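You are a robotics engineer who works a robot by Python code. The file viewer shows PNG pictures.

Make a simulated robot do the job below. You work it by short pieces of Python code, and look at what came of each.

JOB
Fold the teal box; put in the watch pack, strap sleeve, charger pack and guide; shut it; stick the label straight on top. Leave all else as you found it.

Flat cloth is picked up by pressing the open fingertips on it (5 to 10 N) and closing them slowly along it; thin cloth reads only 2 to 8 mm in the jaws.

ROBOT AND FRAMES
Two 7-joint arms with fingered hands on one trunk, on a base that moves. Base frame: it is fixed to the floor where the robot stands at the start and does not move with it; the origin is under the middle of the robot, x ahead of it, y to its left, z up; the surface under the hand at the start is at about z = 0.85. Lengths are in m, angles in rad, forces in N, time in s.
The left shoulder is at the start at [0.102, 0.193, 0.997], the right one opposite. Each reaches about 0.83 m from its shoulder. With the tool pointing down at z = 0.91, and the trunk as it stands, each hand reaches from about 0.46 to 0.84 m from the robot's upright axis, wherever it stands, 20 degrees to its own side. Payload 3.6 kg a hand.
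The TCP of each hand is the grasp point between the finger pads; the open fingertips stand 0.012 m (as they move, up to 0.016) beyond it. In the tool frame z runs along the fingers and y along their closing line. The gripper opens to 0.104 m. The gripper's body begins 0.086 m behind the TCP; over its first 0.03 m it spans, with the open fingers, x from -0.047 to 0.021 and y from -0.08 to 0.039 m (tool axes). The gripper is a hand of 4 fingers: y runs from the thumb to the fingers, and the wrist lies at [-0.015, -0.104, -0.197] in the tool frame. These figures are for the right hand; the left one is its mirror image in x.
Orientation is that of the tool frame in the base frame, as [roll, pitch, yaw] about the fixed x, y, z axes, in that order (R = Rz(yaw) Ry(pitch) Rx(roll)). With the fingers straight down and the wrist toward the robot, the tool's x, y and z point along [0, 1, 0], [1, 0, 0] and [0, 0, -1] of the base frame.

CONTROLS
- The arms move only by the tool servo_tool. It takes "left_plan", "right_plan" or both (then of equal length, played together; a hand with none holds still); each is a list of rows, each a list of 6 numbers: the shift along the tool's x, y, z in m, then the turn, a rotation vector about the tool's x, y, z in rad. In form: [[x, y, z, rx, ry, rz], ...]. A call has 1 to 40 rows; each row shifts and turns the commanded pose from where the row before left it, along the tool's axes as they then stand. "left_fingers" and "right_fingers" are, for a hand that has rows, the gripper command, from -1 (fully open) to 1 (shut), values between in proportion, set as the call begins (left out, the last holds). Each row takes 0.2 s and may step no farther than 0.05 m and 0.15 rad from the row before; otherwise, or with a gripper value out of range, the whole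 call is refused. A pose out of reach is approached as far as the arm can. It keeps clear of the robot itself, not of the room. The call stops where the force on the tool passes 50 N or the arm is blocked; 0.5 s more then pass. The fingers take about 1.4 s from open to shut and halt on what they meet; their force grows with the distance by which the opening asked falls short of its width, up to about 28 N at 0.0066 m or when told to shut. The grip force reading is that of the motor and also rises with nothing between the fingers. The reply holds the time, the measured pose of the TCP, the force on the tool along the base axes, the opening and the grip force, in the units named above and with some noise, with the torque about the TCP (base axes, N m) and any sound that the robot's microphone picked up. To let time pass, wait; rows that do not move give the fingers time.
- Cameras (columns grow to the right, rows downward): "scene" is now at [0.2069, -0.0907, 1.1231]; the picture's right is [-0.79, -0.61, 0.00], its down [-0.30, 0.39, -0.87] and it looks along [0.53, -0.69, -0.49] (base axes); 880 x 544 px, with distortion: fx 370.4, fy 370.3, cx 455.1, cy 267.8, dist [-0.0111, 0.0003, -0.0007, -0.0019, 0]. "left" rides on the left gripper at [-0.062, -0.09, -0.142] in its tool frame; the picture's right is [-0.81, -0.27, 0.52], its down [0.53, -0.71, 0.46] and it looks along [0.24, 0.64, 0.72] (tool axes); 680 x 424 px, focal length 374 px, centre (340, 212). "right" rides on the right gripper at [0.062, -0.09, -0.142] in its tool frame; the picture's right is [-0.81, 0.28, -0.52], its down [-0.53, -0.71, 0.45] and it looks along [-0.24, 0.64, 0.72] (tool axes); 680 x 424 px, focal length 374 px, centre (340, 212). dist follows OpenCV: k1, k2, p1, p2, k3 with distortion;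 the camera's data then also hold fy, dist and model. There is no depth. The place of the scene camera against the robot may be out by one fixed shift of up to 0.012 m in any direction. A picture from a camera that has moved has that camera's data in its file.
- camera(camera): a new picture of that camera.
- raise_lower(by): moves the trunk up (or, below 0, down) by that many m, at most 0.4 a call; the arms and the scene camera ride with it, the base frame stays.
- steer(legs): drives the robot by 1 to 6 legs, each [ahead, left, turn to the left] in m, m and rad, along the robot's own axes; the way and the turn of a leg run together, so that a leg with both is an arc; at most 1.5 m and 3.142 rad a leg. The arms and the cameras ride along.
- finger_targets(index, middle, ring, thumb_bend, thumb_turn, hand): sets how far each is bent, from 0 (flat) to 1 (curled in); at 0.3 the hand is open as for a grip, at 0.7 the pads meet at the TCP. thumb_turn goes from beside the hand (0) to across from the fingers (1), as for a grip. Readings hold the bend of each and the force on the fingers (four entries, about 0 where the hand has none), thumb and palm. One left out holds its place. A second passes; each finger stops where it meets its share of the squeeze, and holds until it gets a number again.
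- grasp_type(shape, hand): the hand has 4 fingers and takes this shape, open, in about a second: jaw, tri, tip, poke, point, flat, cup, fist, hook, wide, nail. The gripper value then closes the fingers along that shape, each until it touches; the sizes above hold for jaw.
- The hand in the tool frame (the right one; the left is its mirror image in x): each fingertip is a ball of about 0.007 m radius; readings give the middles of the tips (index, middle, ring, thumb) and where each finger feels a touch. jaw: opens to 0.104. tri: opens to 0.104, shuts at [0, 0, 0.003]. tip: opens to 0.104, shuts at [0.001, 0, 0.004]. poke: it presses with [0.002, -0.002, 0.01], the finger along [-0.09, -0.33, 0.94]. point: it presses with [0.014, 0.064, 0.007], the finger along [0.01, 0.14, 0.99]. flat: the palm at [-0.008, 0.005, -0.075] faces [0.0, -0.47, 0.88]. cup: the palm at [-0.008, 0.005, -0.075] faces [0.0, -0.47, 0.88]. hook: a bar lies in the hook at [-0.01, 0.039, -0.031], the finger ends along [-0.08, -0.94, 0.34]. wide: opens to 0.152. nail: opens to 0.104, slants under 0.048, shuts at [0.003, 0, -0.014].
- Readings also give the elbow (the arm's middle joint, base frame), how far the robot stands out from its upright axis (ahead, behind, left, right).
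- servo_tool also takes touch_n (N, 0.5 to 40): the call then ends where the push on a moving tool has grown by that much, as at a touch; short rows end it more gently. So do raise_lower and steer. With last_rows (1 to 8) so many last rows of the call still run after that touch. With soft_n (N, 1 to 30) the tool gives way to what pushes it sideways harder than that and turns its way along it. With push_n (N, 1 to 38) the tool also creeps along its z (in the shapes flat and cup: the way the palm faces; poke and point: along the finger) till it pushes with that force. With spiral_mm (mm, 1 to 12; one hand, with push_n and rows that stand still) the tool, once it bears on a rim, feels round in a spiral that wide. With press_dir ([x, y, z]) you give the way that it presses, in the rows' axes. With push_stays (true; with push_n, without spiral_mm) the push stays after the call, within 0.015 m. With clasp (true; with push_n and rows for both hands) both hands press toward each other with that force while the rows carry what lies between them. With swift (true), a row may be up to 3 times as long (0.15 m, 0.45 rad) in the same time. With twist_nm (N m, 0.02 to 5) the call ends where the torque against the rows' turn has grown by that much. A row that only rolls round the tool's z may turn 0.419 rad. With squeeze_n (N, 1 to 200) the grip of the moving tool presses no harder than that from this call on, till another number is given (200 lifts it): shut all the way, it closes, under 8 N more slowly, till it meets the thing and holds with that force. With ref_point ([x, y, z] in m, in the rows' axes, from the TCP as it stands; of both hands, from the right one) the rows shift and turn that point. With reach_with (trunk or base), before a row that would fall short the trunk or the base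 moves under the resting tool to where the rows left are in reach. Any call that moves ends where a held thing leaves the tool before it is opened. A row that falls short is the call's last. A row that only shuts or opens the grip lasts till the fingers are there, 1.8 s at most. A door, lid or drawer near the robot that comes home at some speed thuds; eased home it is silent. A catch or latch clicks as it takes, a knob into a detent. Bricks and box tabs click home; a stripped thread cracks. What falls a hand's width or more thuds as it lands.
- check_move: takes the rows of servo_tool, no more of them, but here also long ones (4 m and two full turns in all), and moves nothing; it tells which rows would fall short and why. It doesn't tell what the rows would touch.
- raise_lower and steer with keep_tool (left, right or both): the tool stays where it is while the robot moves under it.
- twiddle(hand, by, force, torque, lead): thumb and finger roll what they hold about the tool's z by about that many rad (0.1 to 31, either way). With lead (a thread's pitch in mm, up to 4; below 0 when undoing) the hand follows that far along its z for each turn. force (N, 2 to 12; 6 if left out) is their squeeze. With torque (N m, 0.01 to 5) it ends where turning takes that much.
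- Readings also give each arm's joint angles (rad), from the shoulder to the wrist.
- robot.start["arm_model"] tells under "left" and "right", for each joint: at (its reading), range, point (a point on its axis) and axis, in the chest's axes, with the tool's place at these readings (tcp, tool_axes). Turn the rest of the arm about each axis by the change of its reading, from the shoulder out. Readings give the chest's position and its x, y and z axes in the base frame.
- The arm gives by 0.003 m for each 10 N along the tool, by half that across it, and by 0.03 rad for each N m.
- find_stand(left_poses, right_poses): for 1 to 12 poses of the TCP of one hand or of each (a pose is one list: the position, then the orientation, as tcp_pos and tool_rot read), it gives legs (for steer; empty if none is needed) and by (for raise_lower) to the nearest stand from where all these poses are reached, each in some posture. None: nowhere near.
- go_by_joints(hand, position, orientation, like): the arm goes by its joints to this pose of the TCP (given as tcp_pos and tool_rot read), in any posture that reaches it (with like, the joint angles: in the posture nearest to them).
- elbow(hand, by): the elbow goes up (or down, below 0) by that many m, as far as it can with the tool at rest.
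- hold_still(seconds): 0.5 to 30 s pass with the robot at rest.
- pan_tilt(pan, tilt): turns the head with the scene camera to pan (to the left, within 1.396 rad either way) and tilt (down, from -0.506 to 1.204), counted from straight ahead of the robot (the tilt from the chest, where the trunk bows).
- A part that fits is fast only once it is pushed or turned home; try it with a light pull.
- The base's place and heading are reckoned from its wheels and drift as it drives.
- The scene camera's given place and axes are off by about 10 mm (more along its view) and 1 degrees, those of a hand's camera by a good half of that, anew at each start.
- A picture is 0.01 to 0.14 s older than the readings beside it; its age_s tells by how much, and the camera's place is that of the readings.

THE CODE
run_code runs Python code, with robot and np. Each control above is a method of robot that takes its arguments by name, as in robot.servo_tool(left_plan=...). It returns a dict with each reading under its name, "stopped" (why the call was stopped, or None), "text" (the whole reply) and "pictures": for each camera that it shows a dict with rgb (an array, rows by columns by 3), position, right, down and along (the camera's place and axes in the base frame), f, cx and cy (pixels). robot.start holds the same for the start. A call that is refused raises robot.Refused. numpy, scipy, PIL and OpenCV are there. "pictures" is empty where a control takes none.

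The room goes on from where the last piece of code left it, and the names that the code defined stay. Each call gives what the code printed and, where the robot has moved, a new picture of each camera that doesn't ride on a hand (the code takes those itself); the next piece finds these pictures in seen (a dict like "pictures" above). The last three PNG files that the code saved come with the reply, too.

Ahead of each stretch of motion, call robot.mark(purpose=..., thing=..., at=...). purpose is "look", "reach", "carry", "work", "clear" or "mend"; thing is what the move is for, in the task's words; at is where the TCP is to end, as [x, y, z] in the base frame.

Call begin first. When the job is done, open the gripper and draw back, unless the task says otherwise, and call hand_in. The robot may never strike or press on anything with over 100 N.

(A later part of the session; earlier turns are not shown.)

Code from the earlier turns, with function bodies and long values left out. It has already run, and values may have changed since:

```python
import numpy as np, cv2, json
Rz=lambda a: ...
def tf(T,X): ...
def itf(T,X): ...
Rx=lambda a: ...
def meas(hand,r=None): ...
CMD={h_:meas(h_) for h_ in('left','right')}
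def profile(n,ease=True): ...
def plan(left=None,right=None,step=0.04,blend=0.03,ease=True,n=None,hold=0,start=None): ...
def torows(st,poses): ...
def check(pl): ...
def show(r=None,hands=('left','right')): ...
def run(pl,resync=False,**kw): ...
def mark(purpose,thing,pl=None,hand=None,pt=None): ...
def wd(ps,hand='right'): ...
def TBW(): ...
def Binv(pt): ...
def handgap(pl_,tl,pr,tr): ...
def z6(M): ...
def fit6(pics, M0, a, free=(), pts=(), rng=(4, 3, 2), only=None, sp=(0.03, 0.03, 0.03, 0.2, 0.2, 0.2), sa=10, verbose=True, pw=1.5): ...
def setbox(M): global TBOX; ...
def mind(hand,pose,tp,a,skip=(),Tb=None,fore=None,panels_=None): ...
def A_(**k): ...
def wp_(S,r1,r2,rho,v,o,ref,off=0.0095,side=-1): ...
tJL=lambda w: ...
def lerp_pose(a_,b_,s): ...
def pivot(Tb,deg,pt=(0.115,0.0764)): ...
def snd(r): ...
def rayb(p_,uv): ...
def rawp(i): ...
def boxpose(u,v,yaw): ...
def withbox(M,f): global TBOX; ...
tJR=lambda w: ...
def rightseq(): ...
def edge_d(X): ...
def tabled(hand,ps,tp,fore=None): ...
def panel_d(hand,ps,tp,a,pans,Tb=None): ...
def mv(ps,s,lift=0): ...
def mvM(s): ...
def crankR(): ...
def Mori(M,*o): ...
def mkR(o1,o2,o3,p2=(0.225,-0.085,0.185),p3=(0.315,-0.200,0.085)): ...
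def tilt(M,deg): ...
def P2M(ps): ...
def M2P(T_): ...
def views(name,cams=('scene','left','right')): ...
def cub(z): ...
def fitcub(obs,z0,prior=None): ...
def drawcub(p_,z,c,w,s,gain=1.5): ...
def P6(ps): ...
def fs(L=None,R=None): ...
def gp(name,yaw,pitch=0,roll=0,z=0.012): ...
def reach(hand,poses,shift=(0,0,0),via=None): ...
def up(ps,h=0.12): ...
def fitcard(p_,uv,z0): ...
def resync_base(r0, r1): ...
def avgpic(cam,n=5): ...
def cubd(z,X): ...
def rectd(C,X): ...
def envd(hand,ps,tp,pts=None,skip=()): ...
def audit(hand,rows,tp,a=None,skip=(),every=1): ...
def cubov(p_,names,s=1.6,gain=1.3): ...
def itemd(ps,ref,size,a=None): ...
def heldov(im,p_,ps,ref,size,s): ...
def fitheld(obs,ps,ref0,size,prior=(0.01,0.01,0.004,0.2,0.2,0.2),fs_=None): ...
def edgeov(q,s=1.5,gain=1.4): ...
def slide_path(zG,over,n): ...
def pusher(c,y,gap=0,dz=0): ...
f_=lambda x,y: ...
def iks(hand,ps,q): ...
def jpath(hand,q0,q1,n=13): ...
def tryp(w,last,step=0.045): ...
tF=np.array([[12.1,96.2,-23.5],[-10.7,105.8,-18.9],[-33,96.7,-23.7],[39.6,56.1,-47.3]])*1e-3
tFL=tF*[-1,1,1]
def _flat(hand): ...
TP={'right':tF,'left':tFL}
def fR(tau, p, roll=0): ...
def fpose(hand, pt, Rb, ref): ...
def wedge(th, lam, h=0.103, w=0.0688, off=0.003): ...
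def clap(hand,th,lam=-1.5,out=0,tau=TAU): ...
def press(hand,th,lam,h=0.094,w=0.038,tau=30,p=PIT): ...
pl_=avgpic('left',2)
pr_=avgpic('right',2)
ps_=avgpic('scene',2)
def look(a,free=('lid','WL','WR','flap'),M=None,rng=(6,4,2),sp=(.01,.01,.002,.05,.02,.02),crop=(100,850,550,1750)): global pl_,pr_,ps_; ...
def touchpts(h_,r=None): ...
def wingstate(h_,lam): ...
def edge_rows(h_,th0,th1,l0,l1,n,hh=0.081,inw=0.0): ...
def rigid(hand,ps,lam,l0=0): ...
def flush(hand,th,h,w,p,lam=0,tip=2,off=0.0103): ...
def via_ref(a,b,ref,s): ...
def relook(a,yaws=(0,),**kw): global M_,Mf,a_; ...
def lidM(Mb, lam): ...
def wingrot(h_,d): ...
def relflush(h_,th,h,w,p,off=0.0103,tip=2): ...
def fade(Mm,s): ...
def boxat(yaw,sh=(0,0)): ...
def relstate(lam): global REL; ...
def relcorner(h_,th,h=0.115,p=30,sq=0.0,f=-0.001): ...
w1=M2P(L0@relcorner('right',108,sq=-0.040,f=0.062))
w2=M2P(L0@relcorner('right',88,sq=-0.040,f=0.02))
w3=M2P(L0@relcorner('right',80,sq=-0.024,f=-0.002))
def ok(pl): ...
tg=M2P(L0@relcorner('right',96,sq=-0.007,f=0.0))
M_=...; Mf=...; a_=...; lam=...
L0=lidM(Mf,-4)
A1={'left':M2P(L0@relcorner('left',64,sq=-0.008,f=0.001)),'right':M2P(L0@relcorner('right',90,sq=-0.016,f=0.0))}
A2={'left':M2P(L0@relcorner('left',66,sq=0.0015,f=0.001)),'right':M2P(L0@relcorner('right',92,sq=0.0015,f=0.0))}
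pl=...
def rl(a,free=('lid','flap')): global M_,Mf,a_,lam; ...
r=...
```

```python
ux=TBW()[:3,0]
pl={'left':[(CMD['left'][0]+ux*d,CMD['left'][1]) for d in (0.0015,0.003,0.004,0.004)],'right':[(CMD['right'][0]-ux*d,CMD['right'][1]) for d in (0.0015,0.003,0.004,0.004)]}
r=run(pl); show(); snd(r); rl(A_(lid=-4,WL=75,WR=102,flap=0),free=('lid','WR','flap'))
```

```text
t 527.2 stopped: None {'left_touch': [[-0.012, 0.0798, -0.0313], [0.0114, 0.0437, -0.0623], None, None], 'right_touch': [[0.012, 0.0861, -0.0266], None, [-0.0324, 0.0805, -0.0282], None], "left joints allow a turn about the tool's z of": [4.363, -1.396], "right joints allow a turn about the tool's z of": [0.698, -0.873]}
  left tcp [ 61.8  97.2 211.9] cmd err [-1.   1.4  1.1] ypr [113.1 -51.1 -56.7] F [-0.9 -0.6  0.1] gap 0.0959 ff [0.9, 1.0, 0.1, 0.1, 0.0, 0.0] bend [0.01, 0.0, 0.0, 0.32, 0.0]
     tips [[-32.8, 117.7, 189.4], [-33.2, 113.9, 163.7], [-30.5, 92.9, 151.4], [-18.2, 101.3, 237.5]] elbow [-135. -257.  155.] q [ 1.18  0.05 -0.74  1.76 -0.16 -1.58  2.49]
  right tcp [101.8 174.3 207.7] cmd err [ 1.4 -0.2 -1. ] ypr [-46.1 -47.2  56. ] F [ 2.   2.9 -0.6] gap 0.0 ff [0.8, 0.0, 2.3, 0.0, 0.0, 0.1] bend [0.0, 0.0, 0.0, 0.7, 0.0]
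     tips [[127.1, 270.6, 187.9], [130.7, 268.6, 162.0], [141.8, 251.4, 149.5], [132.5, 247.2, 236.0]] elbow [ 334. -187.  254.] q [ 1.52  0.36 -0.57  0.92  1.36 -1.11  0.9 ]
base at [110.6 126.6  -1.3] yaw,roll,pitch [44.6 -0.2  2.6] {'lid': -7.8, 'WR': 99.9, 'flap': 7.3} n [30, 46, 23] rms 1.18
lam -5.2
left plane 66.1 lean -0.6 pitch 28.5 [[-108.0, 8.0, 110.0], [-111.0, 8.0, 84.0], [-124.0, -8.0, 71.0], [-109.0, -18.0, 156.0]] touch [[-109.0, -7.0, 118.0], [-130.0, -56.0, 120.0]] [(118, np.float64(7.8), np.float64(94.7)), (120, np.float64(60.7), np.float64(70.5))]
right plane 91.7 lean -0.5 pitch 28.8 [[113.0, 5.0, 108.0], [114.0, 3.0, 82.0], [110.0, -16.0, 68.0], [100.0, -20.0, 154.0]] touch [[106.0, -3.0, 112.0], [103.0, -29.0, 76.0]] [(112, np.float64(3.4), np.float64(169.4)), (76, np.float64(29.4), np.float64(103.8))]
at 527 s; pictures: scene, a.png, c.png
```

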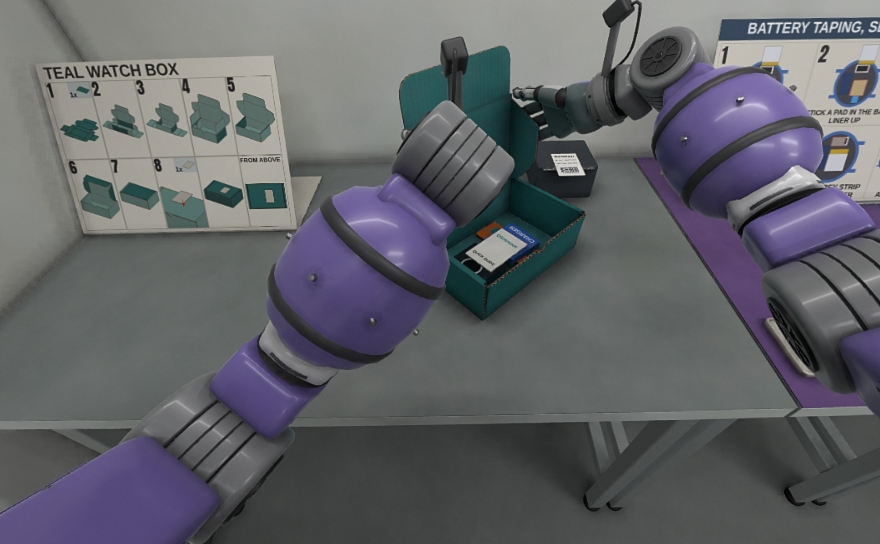

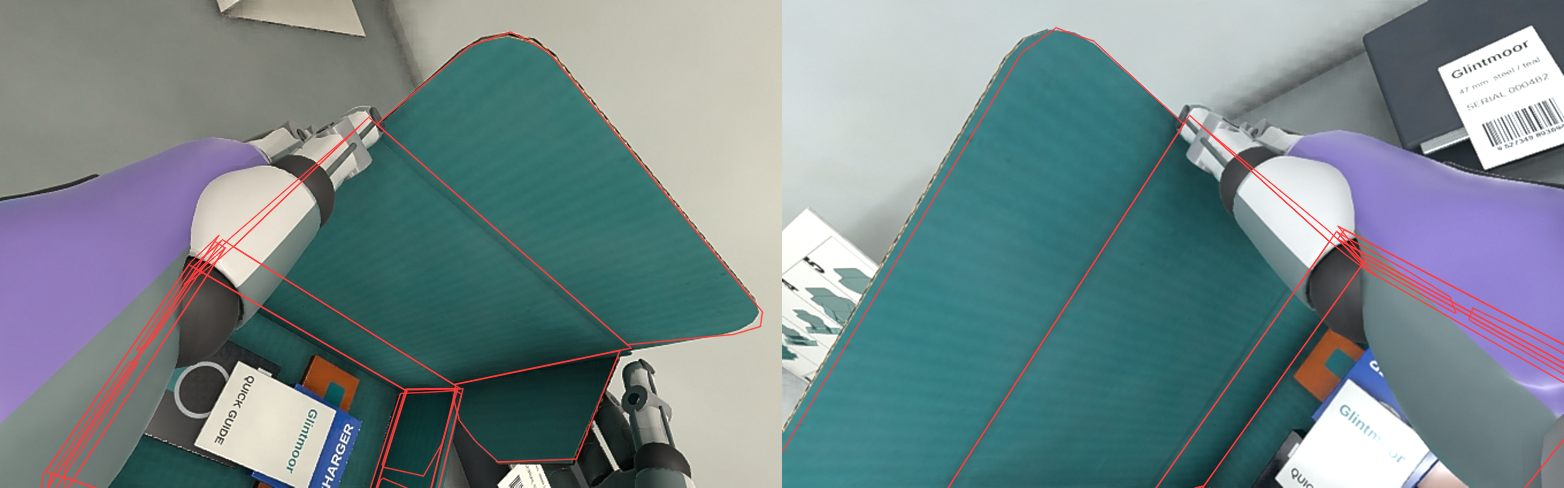

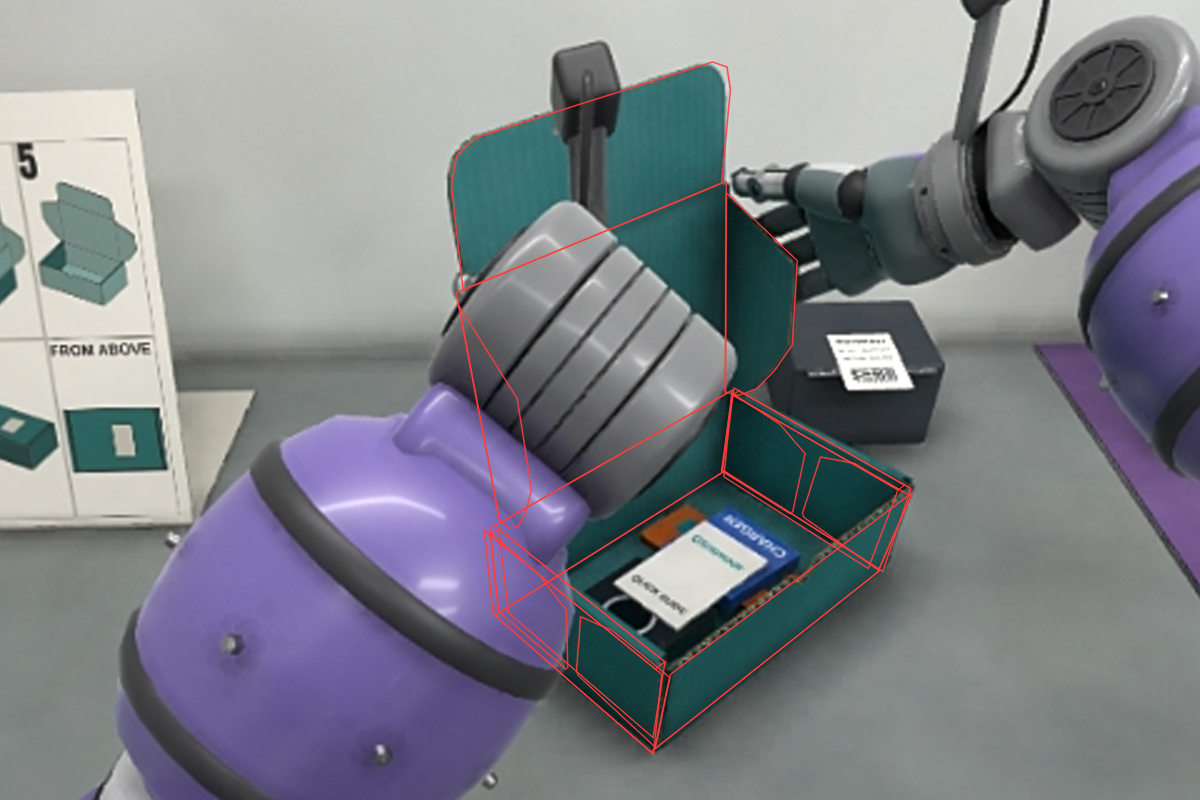

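```python
Mf=boxpose(0.1110,0.1235,44.5); setbox(Mf); L0=lidM(Mf,-3.5)
RC_={h_:np.linalg.inv(L0)@P2M(CMD[h_]) for h_ in CMD}
hm=tf(Mf,[0,0.0764,0])[:2]
def cornerrot(h_,d,sq):
    sg=1 if h_=='right' else -1; T=np.eye(4); R=Rz(np.radians(-sg*d)); pv=np.array([sg*0.114,0.001,0]); T[:3,:3]=R; T[:3,3]=pv-R@pv+[-sg*sq,0,0]; return T
def claspat(yaw,lam,dl,dr,sq,dz=0):
    Lm=lidM(boxat(yaw),lam); T=np.eye(4); T[2,3]=dz
    return M2P(Lm@T@cornerrot('left',dl,sq)@RC_['left']),M2P(Lm@T@cornerrot('right',dr,sq)@RC_['right'])
S=[claspat(44.5,-3.5,0,0,0.002),claspat(44.5,-3.5,0,0,0.0035)]+[claspat(44.5-18*s,-3.5,11*s,-2*s,0.0035) for s in profile(6,True)]
pl={'left':[x[0] for x in S],'right':[x[1] for x in S]}
if ok(pl):
    r=run(pl); show(); snd(r); Mf=boxat(26.5); rl(A_(lid=-4,WL=85,WR=102,flap=0),free=('lid','WR'))
```

```text
every row is in reach
t 529.2 stopped: None {'left_touch': [[-0.0108, 0.0545, -0.0531], None, [0.0291, 0.0299, -0.0697], [-0.0473, 0.0606, -0.0439]], 'right_touch': [[0.0111, 0.0877, -0.0261], None, [-0.0331, 0.0941, -0.0202], None], "left joints allow a turn about the tool's z of": [1.745, -1.745], "right joints allow a turn about the tool's z of": [1.222, -0.698]}
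  left tcp [ 43.9 116.9 210.6] cmd err [-1.9  0.2  0.6] ypr [105.3 -49.5 -56.6] F [-3.6 -3.2 -0.8] gap 0.0959 ff [3.3, 0.1, 0.7, 0.1, 0.7, 0.0] bend [0.0, 0.0, 0.0, 0.32, 0.0]
     tips [[-48.2, 147.8, 189.2], [-49.4, 143.9, 163.5], [-42.6, 125.5, 150.7], [-34.7, 129.4, 236.6]] elbow [-160. -253.  157.] q [ 1.19  0.12 -0.68  1.73 -0.02 -1.45  2.37]
  right tcp [100.7 158.6 209.2] cmd err [4.  0.7 0.3] ypr [-63.4 -47.9  55.9] F [ 4.8  4.7 -0.5] gap 0.0962 ff [4.7, 0.1, 1.0, 0.1, 0.0, 0.0] bend [0.01, 0.01, 0.0, 0.7, 0.0]
     tips [[149.9, 241.2, 189.0], [154.8, 240.0, 163.7], [162.0, 221.9, 150.0], [151.3, 219.7, 236.9]] elbow [ 367. -217.  214.] q [ 1.35  0.47 -0.61  1.38  1.   -1.01  1.52]
base at [99.8 95.9 -0.5] yaw,roll,pitch [29.4  0.4  2.3] {'lid': -12.5, 'WR': 98.8} n [24, 57, 18] rms 1.37
lam -10.2
left plane 75.0 lean -2.0 pitch 23.5 [[-103.0, 22.0, 114.0], [-106.0, 23.0, 89.0], [-110.0, 7.0, 73.0], [-101.0, -9.0, 157.0]] touch [[-109.0, -25.0, 133.0], [-117.0, -67.0, 108.0], [-99.0, -2.0, 162.0]] [(133, np.float64(24.7), np.float64(91.9)), (108, np.float64(67.7), np.float64(83.8)), (162, np.float64(8.1), np.float64(186.8))]
right plane 93.2 lean 0.3 pitch 23.8 [[115.0, 6.0, 111.0], [119.0, 7.0, 86.0], [116.0, -10.0, 69.0], [106.0, -22.0, 155.0]] touch [[112.0, -1.0, 113.0], [111.0, -10.0, 69.0]] [(113, np.float64(5.1), np.float64(42.3)), (69, np.float64(11.2), np.float64(83.9))]
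at 529 s; pictures: scene, a.png, c.png
```

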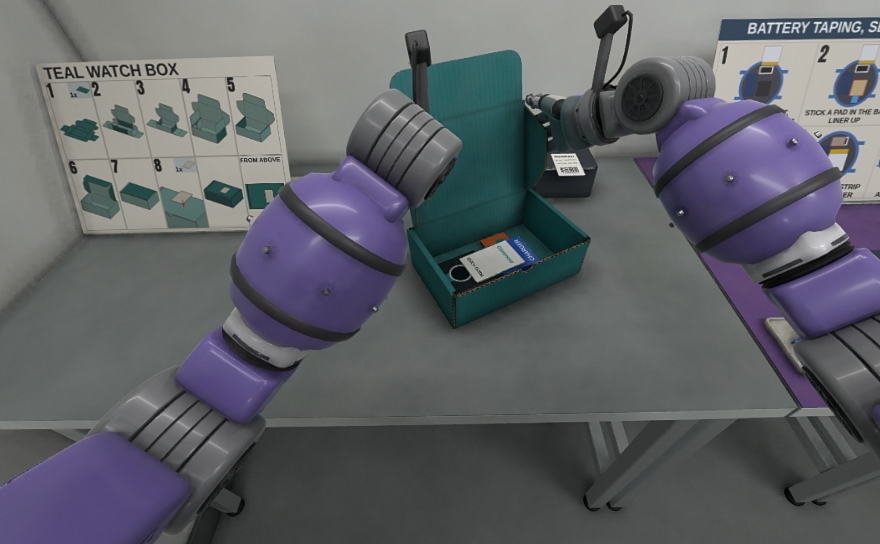

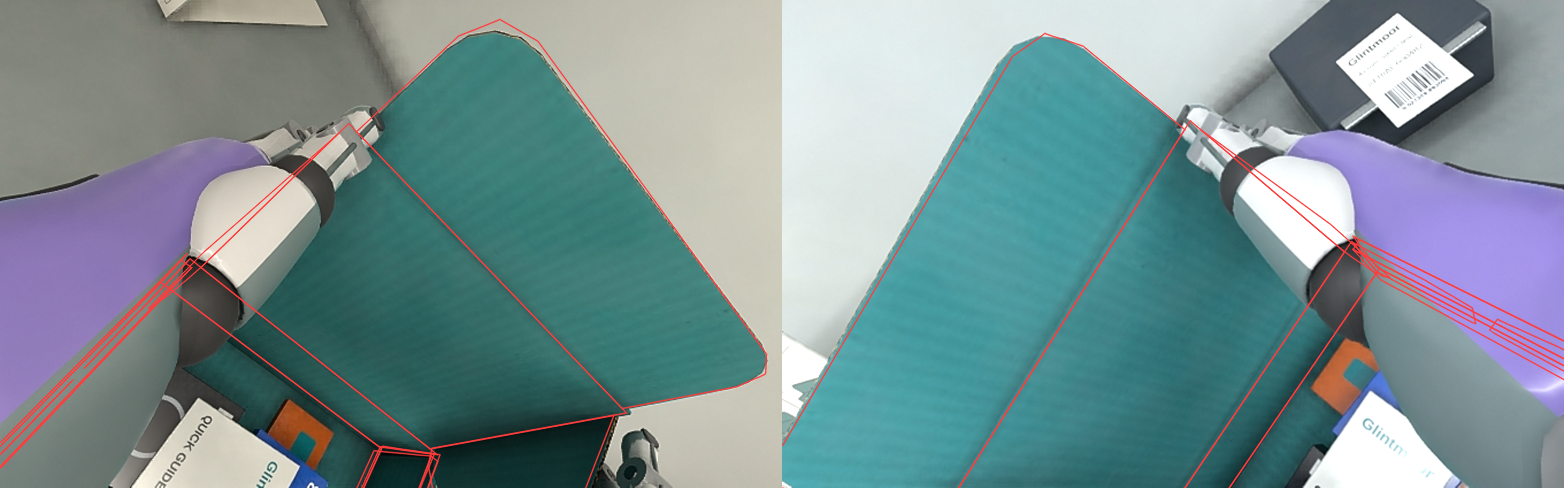

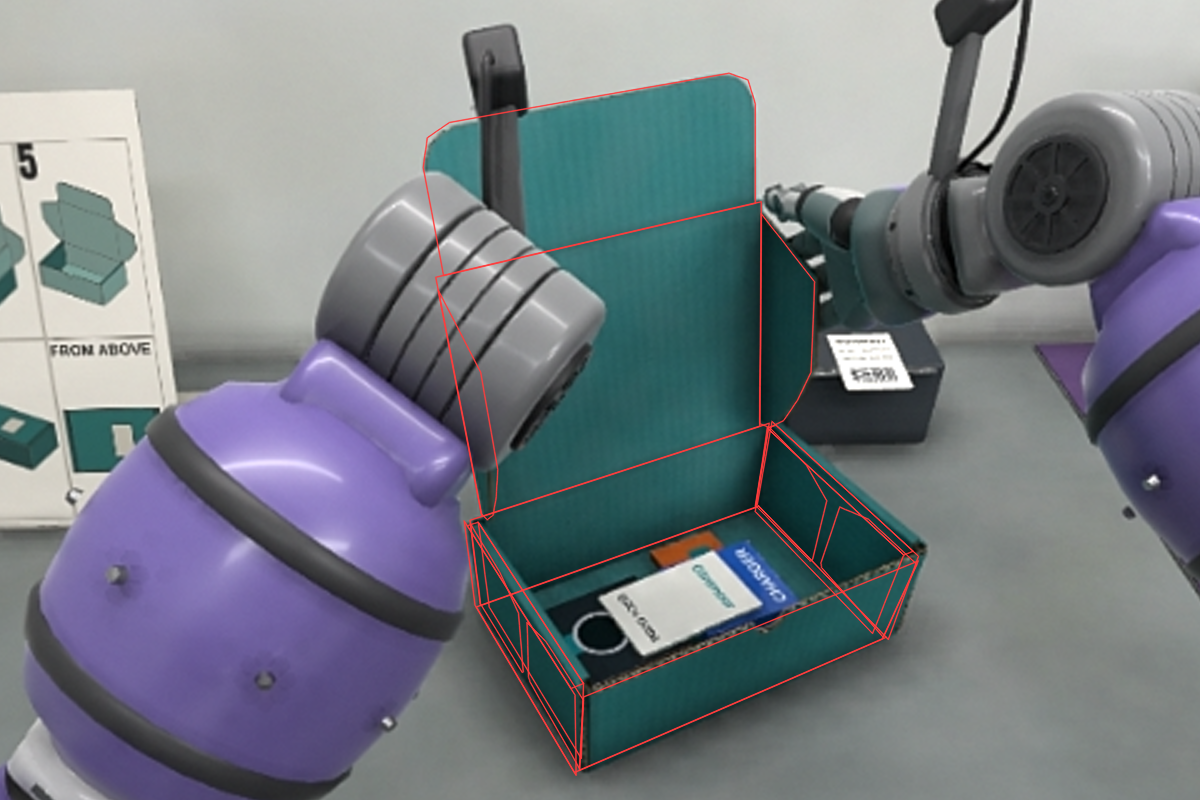

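```python
M_,a_=fit6([pl_,ps_,pr_],boxpose(0.1005,0.097,30.8),A_(lid=-10,WL=86,WR=100,flap=0),free=('lid','WR'),rng=(5,4,3,2),sp=(.01,.01,.001,.05,.003,.003),sa=10)
Mf=boxpose(*z6(M_)[:2],np.degrees(z6(M_)[3])); setbox(Mf); lam=a_['lid']+np.degrees(z6(M_)[5]); relstate(lam)
L0=lidM(Mf,lam); RC_={h_:np.linalg.inv(L0)@P2M(CMD[h_]) for h_ in CMD}; zb=z6(Mf); yb=np.degrees(zb[3])
def claspM(Mb,lam,dl=0,dr=0,sq=0,dz=0):
    Lm=lidM(Mb,lam); T=np.eye(4); T[2,3]=dz
    return M2P(Lm@T@cornerrot('left',dl,sq)@RC_['left']),M2P(Lm@T@cornerrot('right',dr,sq)@RC_['right'])
S=[]
for s in profile(8,True):
    Mb=boxpose(zb[0]+(0.084-zb[0])*s,zb[1]+(0.092-zb[1])*s,yb+(4-yb)*s); S.append(claspM(Mb,lam+(-3-lam)*min(1,1.5*s),10*s,-3*s))
pl={'left':[x[0] for x in S],'right':[x[1] for x in S]}
print(handgap(S[-1][0],tFL,S[-1][1],tF))
if ok(pl):
    r=run(pl); show(); snd(r); Mf=Mb; rl(A_(lid=-4,WL=93,WR=98,flap=0),free=('lid','WR'))
```

```text
base at [102.7  97.4  -0.6] yaw,roll,pitch [29.8  0.1  2.2] {'lid': -14.3, 'WR': 98.2} n [18, 58, 35] rms 1.66
left plane 74.7 lean -2.6 pitch 21.7 [[-106.0, 18.0, 115.0], [-109.0, 21.0, 89.0], [-112.0, 5.0, 73.0], [-103.0, -14.0, 157.0]] touch [[-112.0, -28.0, 132.0], [-120.0, -70.0, 106.0], [-102.0, -7.0, 162.0]] [(132, np.float64(28.7), np.float64(86.1)), (106, np.float64(70.9), np.float64(81.5)), (162, np.float64(8.5), np.float64(148.5))]
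right plane 93.5 lean 0.5 pitch 22.0 [[112.0, 2.0, 111.0], [116.0, 4.0, 86.0], [113.0, -12.0, 68.0], [103.0, -27.0, 154.0]] touch [[109.0, -5.0, 113.0], [108.0, -13.0, 69.0]] [(113, np.float64(5.4), np.float64(97.4)), (69, np.float64(13.3), np.float64(97.2))]
(122, 'camera', 'camera')
every row is in reach
t 531.5 stopped: None {'left_touch': [None, None, [0.0298, 0.0472, -0.0522], [-0.0476, 0.0586, -0.0411]], 'right_touch': [[0.0108, 0.0885, -0.0261], None, [-0.0319, 0.0949, -0.0196], None], "left joints allow a turn about the tool's z of": [6.283, -2.443], "right joints allow a turn about the tool's z of": [2.094, -6.283]}
  left tcp [ 47.5 128.2 203.2] cmd err [-3.1 -0.2  0.5] ypr [ 83.2 -42.4 -65.1] F [-4.8 -1.5  0.9] gap 0.0959 ff [0.1, 0.0, 3.0, 0.0, 2.3, 0.0] bend [0.0, 0.0, 0.0, 0.32, 0.0]
     tips [[-35.2, 185.3, 194.9], [-36.9, 185.8, 168.7], [-34.1, 168.9, 153.7], [-23.6, 156.2, 238.6]] elbow [-205. -263.  159.] q [ 1.18  0.26 -0.71  1.69  0.16 -1.08  2.17]
  right tcp [116.2 124.7 203.6] cmd err [ 7.   0.1 -0.6] ypr [-86.8 -48.7  65. ] F [ 6.8  0.8 -1.3] gap 0.0962 ff [4.9, 0.3, 2.1, 0.0, 0.1, 0.0] bend [0.0, 0.0, 0.0, 0.7, 0.0]
     tips [[195.8, 184.2, 190.9], [196.8, 185.0, 165.3], [196.3, 168.3, 149.2], [187.0, 156.8, 235.6]] elbow [ 369. -268.  148.] q [ 1.05  0.44 -0.53  1.82  0.28 -1.06  2.13]
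base at [90.6 85.9  1.1] yaw,roll,pitch [ 3.8 -0.5  0.4] {'lid': -4.1, 'WR': 97.8} n [33, 58, 36] rms 0.87
lam -3.8
code258:11: RuntimeWarning: invalid value encountered in arcsin
  out.append((round(hh*1000),round(rr*1000,1),round(np.degrees(np.arctan2(f,d[0])+np.arcsin(0.003/rr)),1)))
left plane 85.0 lean -2.9 pitch 21.0 [[-119.0, 24.0, 116.0], [-121.0, 26.0, 90.0], [-119.0, 10.0, 74.0], [-109.0, -9.0, 158.0]] touch [[-112.0, -43.0, 96.0], [-105.0, -1.0, 162.0]] [(96, np.float64(43.5), np.float64(86.5)), (162, np.float64(2.3), np.float64(nan))]
right plane 90.4 lean 0.1 pitch 21.3 [[111.0, 7.0, 111.0], [113.0, 10.0, 86.0], [111.0, -6.0, 69.0], [101.0, -22.0, 154.0]] touch [[107.0, 2.0, 112.0], [106.0, -6.0, 69.0]] [(112, np.float64(1.5), np.float64(nan)), (69, np.float64(5.6), np.float64(131.4))]
at 532 s; pictures: scene, a.png, c.png
```

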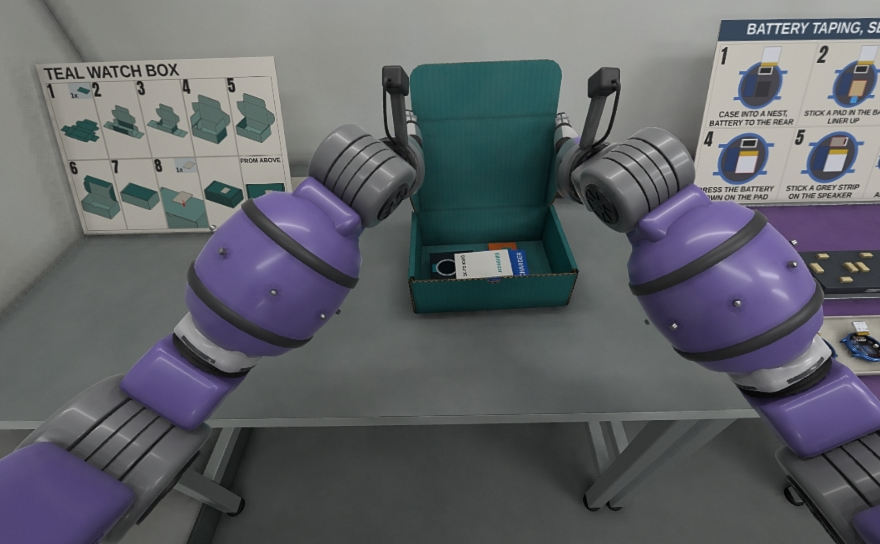

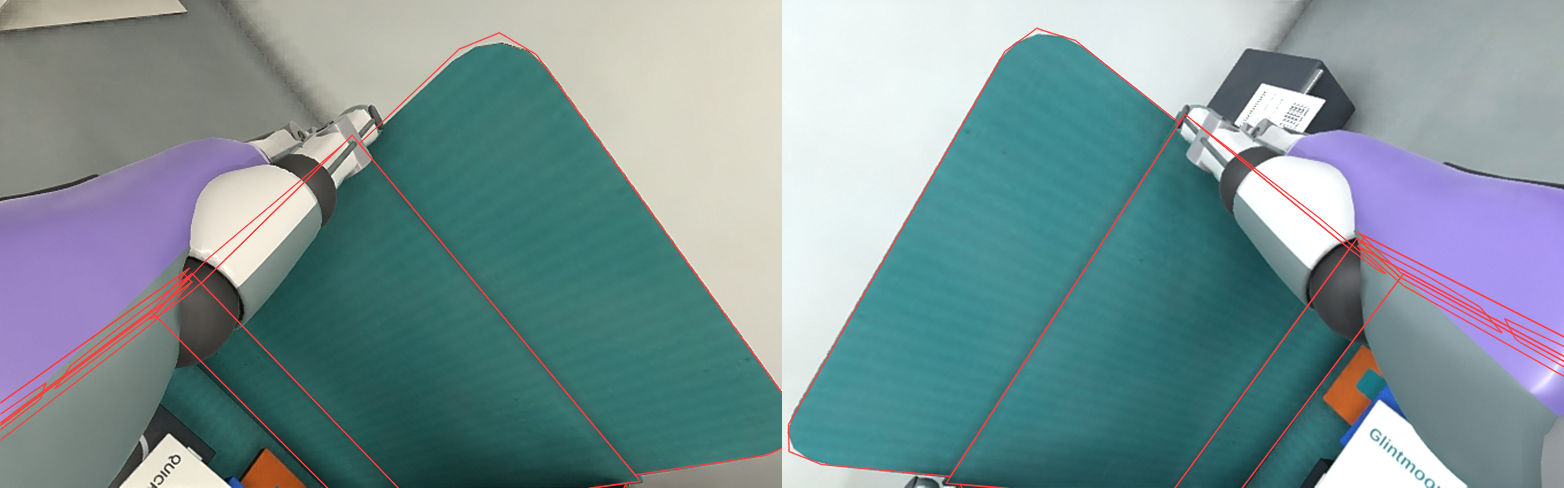

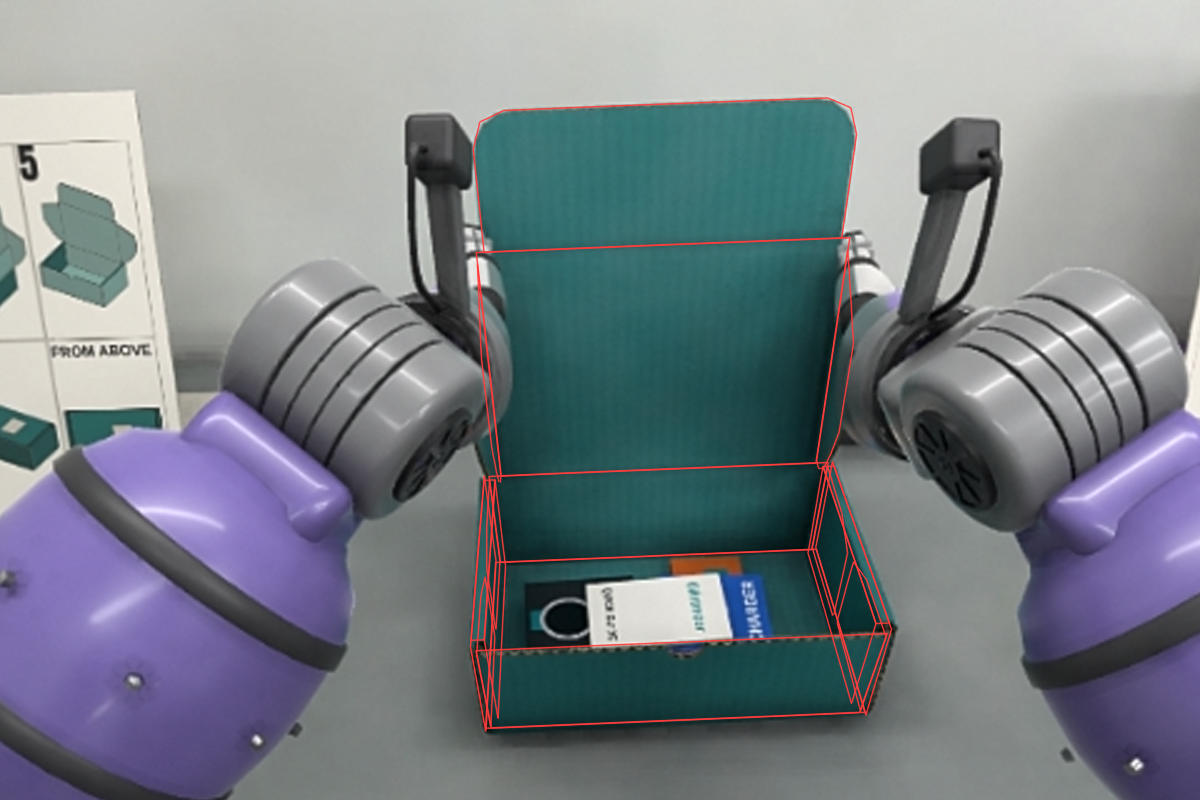

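```python
Mf=boxpose(0.0880,0.0860,3.8); setbox(Mf); lam=-3.8
L0=lidM(Mf,lam); RC_={h_:np.linalg.inv(L0)@P2M(CMD[h_]) for h_ in CMD}
def pitchrot(pv,d):
    T=np.eye(4); R=Rx(np.radians(-d)); pv=np.array(pv); T[:3,:3]=R; T[:3,3]=pv-R@pv; return T
def tiltpose(l,dl,dp,dz,sq=0.0):
    Lm=lidM(Mf,l); T=np.eye(4); T[2,3]=dz
    return M2P(Lm@T@pitchrot([0,-0.005,0.16],dp)@cornerrot('left',dl,sq)@RC_['left']),M2P(Lm@T@pitchrot([0,0,0.115],dp)@cornerrot('right',0,sq)@RC_['right'])
S=[tiltpose(lam,d,0,z) for d,z in ((3,-0.001),(7,-0.002),(9,-0.0025))]+[tiltpose(lam+(18-lam)*s,9,4*s,-0.0025-0.001*s) for s in profile(6,True)]
E=[tiltpose(l,9,dp,-0.004) for l,dp in ((30,6),(41,8))]
pl={'left':[x[0] for x in S],'right':[x[1] for x in S]}
for k,h_ in enumerate(('left','right')):
    x=E[-1][k]; print(h_,(Binv(TP[h_]@x[1].T+x[0])*1000).round().tolist(),mind(h_,x,TP[h_],A_(lid=41,WL=97,WR=97),panels_=('F','SL','SR','R1L','R1R')),(x[0]+x[1]@np.array([0.015*(1-2*k),-0.104,-0.197])).round(3))
print(handgap(E[-1][0],tFL,E[-1][1],tF))
if ok({'left':pl['left']+[x[0] for x in E],'right':pl['right']+[x[1] for x in E]}):
    mark('work','teal box',pt=E[-1][1][0])
    r=run(pl); show(); snd(r); Mk=Mf.copy(); rl(A_(lid=17,WL=97,WR=98,flap=0),free=('lid','flap'))
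```

```text
left [[-114.0, 21.0, 173.0], [-118.0, 35.0, 153.0], [-115.0, 30.0, 129.0], [-101.0, -29.0, 191.0]] (np.float64(13.0), 'palm:F') [ 0.01  -0.152  0.094]
right [[105.0, 14.0, 166.0], [108.0, 28.0, 146.0], [105.0, 23.0, 122.0], [97.0, -37.0, 183.0]] (np.float64(6.3), 'palm:F') [ 0.206 -0.147  0.085]
(93, 'wrist', 'wrist')
every row is in reach
t 533.9 stopped: None {'left_touch': [[-0.0106, 0.0492, -0.0561], None, [0.0311, 0.0789, -0.028], None], 'right_touch': [[0.0121, 0.0884, -0.0243], None, [-0.0319, 0.0924, -0.0187], None], "left joints allow a turn about the tool's z of": [5.76, -2.443], "right joints allow a turn about the tool's z of": [2.443, -5.76]}
  left tcp [ 53.9  97.2 184.9] cmd err [-4.3  1.2  1.4] ypr [ 81.1 -31.4 -82.5] F [-3.3 -0.1  0.4] gap 0.0959 ff [0.6, 0.0, 3.3, 0.0, 0.1, 0.1] bend [0.0, 0.0, 0.0, 0.32, 0.03]
     tips [[-35.5, 141.0, 193.7], [-39.1, 149.4, 168.5], [-36.2, 137.7, 149.0], [-15.9, 103.6, 228.2]] elbow [-189. -318.  111.] q [ 0.95  0.23 -0.78  1.77 -0.49 -0.93  2.5 ]
  right tcp [117.5  81.3 181.7] cmd err [ 5.5 -0.9  1. ] ypr [-86.7 -49.1  83. ] F [6.2 0.7 1.7] gap 0.0002 ff [4.7, 0.1, 1.5, 0.1, 0.1, 0.1] bend [0.0, 0.0, 0.01, 0.7, 0.0]
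     tips [[195.1, 143.0, 186.7], [198.0, 151.1, 161.9], [194.9, 139.3, 142.3], [188.7, 102.8, 220.8]] elbow [ 367. -345.   97.] q [ 0.73  0.43 -0.46  1.93 -0.12 -0.66  2.22]
base at [83.9 84.  -0.5] yaw,roll,pitch [ 2.6 -0.1  1.1] {'lid': 14.4, 'flap': 1.3} n [20, 47, 25] rms 0.93
lam 15.5
left plane 94.6 lean -3.5 pitch 22.6 [[-117.0, 17.0, 113.0], [-120.0, 18.0, 86.0], [-117.0, 2.0, 71.0], [-99.0, -11.0, 156.0]] touch [[-103.0, -34.0, 132.0], [-107.0, -12.0, 77.0]] [(132, np.float64(34.1), np.float64(101.0)), (77, np.float64(12.5), np.float64(102.9))]
right plane 88.7 lean 0.5 pitch 22.6 [[114.0, 7.0, 108.0], [117.0, 8.0, 82.0], [113.0, -9.0, 67.0], [106.0, -23.0, 152.0]] touch [[109.0, 2.0, 111.0], [107.0, -9.0, 67.0]] [(111, np.float64(2.9), np.float64(nan)), (67, np.float64(8.9), np.float64(105.3))]
at 534 s; pictures: scene, a.png, c.png
```

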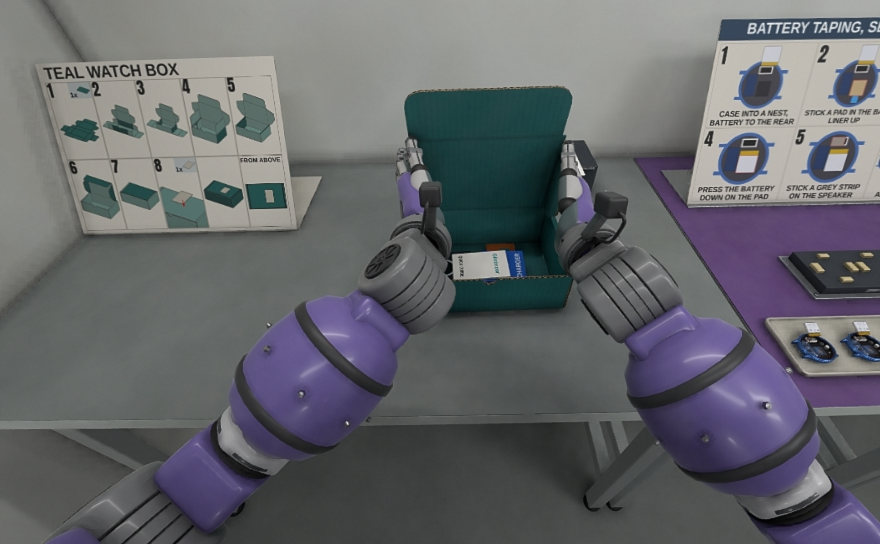

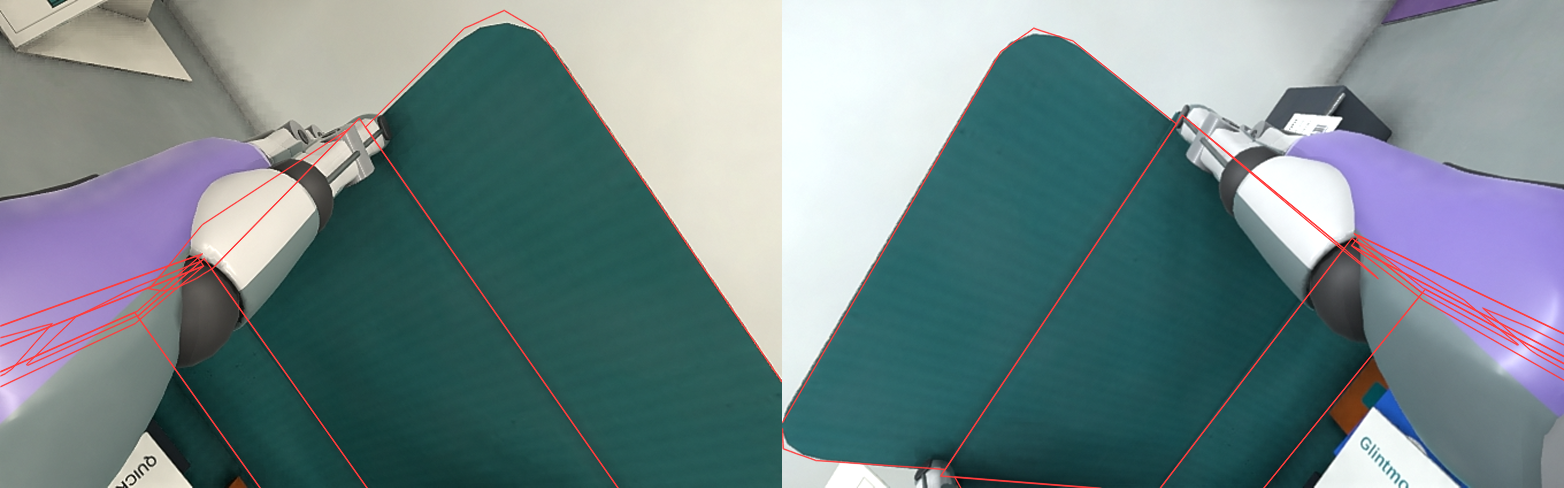

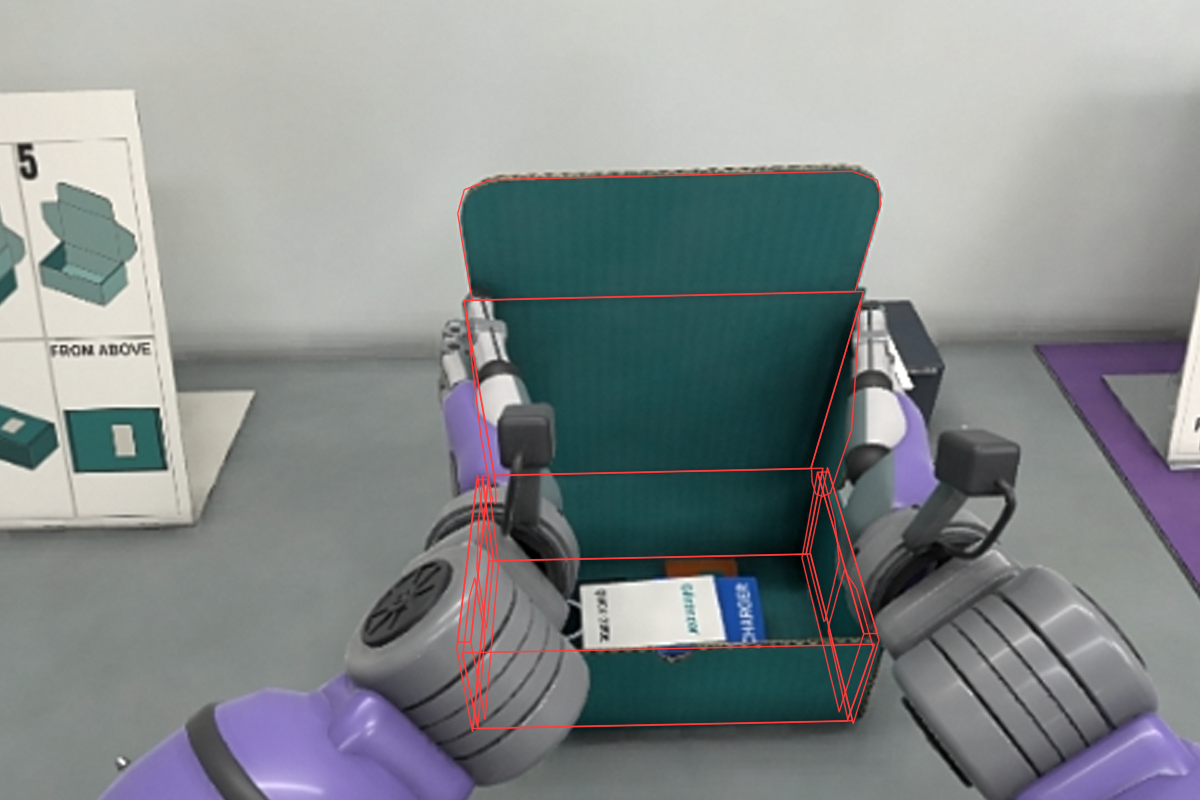

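```python
Mf=Mk.copy(); setbox(Mf)
S=[tiltpose(18+(40-18)*s,9,4+9*s,-0.0035-0.0005*s,0.001*min(1,2*s)) for s in profile(6,True)]
pl={'left':[x[0] for x in S],'right':[x[1] for x in S]}
for k,h_ in enumerate(('left','right')):
    x=S[-1][k]; print(h_,(Binv(TP[h_]@x[1].T+x[0])*1000).round().tolist(),mind(h_,x,TP[h_],A_(lid=40,WL=97,WR=97),panels_=('F','SL','SR','R1L','R1R')),(x[0]+x[1]@np.array([0.015*(1-2*k),-0.104,-0.197])).round(3))
if ok(pl):
    r=run(pl); show(); snd(r); Mf=boxpose(0.084,0.084,2.8); rl(A_(lid=37,WL=97,WR=98,flap=0),free=('lid','flap'))
```

```text
left [[-113.0, 21.0, 170.0], [-117.0, 33.0, 148.0], [-114.0, 25.0, 125.0], [-100.0, -27.0, 193.0]] (np.float64(19.7), 'palm:R1L') [ 0.011 -0.159  0.117]
right [[104.0, 15.0, 166.0], [107.0, 28.0, 144.0], [104.0, 20.0, 121.0], [96.0, -33.0, 189.0]] (np.float64(16.5), 'palm:R1R') [ 0.205 -0.152  0.112]
every row is in reach
t 535.5 stopped: None {'left_touch': [[-0.0119, 0.0543, -0.0519], None, None, None], 'right_touch': [[0.0108, 0.0877, -0.0253], None, [-0.0321, 0.0801, -0.0285], None], "left joints allow a turn about the tool's z of": [0.175, -2.618], "right joints allow a turn about the tool's z of": [3.316, -5.411]}
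  left tcp [ 58.2  54.7 152.9] cmd err [-3.6 -0.7  1.8] ypr [-68.9 118.4 -84.2] F [-4.4  0.9  1.1] gap 0.0 ff [4.4, 0.0, 0.0, 0.1, 0.0, 0.1] bend [0.0, 0.0, 0.0, 0.7, 0.0]
     tips [[-32.0, 96.2, 172.0], [-34.6, 109.6, 150.0], [-32.4, 102.9, 127.7], [-14.4, 52.4, 195.4]] elbow [-183. -372.   79.] q [ 0.74  0.22 -0.78  1.73 -1.05 -0.71  2.85]
  right tcp [118.   47.2 151.1] cmd err [ 4.7 -0.6  1.9] ypr [ 92.  130.   83.8] F [ 6.1 -0.7  3. ] gap 0.0002 ff [3.3, 0.0, 2.4, 0.0, 0.1, 0.0] bend [0.0, 0.0, 0.0, 0.7, 0.0]
     tips [[198.1, 106.5, 168.2], [198.9, 119.2, 146.8], [196.0, 112.8, 124.6], [189.8, 58.8, 193.2]] elbow [ 312. -416.   58.] q [ 0.47  0.22 -0.29  1.86 -0.46 -0.22  2.22]
base at [84.8 80.3  0.5] yaw,roll,pitch [4.2 0.2 0.7] {'lid': 35.9, 'flap': 0.6} n [24, 41, 30] rms 1.06
lam 36.6
left plane 92.3 lean -3.3 pitch 30.9 [[-115.0, 13.0, 104.0], [-117.0, 10.0, 79.0], [-115.0, -8.0, 65.0], [-101.0, -9.0, 150.0]] touch [[-103.0, -29.0, 129.0]] [(129, np.float64(29.0), np.float64(103.4))]
right plane 90.4 lean -0.5 pitch 30.4 [[115.0, 5.0, 105.0], [117.0, 3.0, 81.0], [113.0, -16.0, 66.0], [103.0, -18.0, 153.0]] touch [[108.0, -1.0, 109.0], [106.0, -29.0, 76.0]] [(109, np.float64(1.7), np.float64(nan)), (76, np.float64(29.2), np.float64(97.9))]
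at 536 s; pictures: scene, a.png, c.png
```

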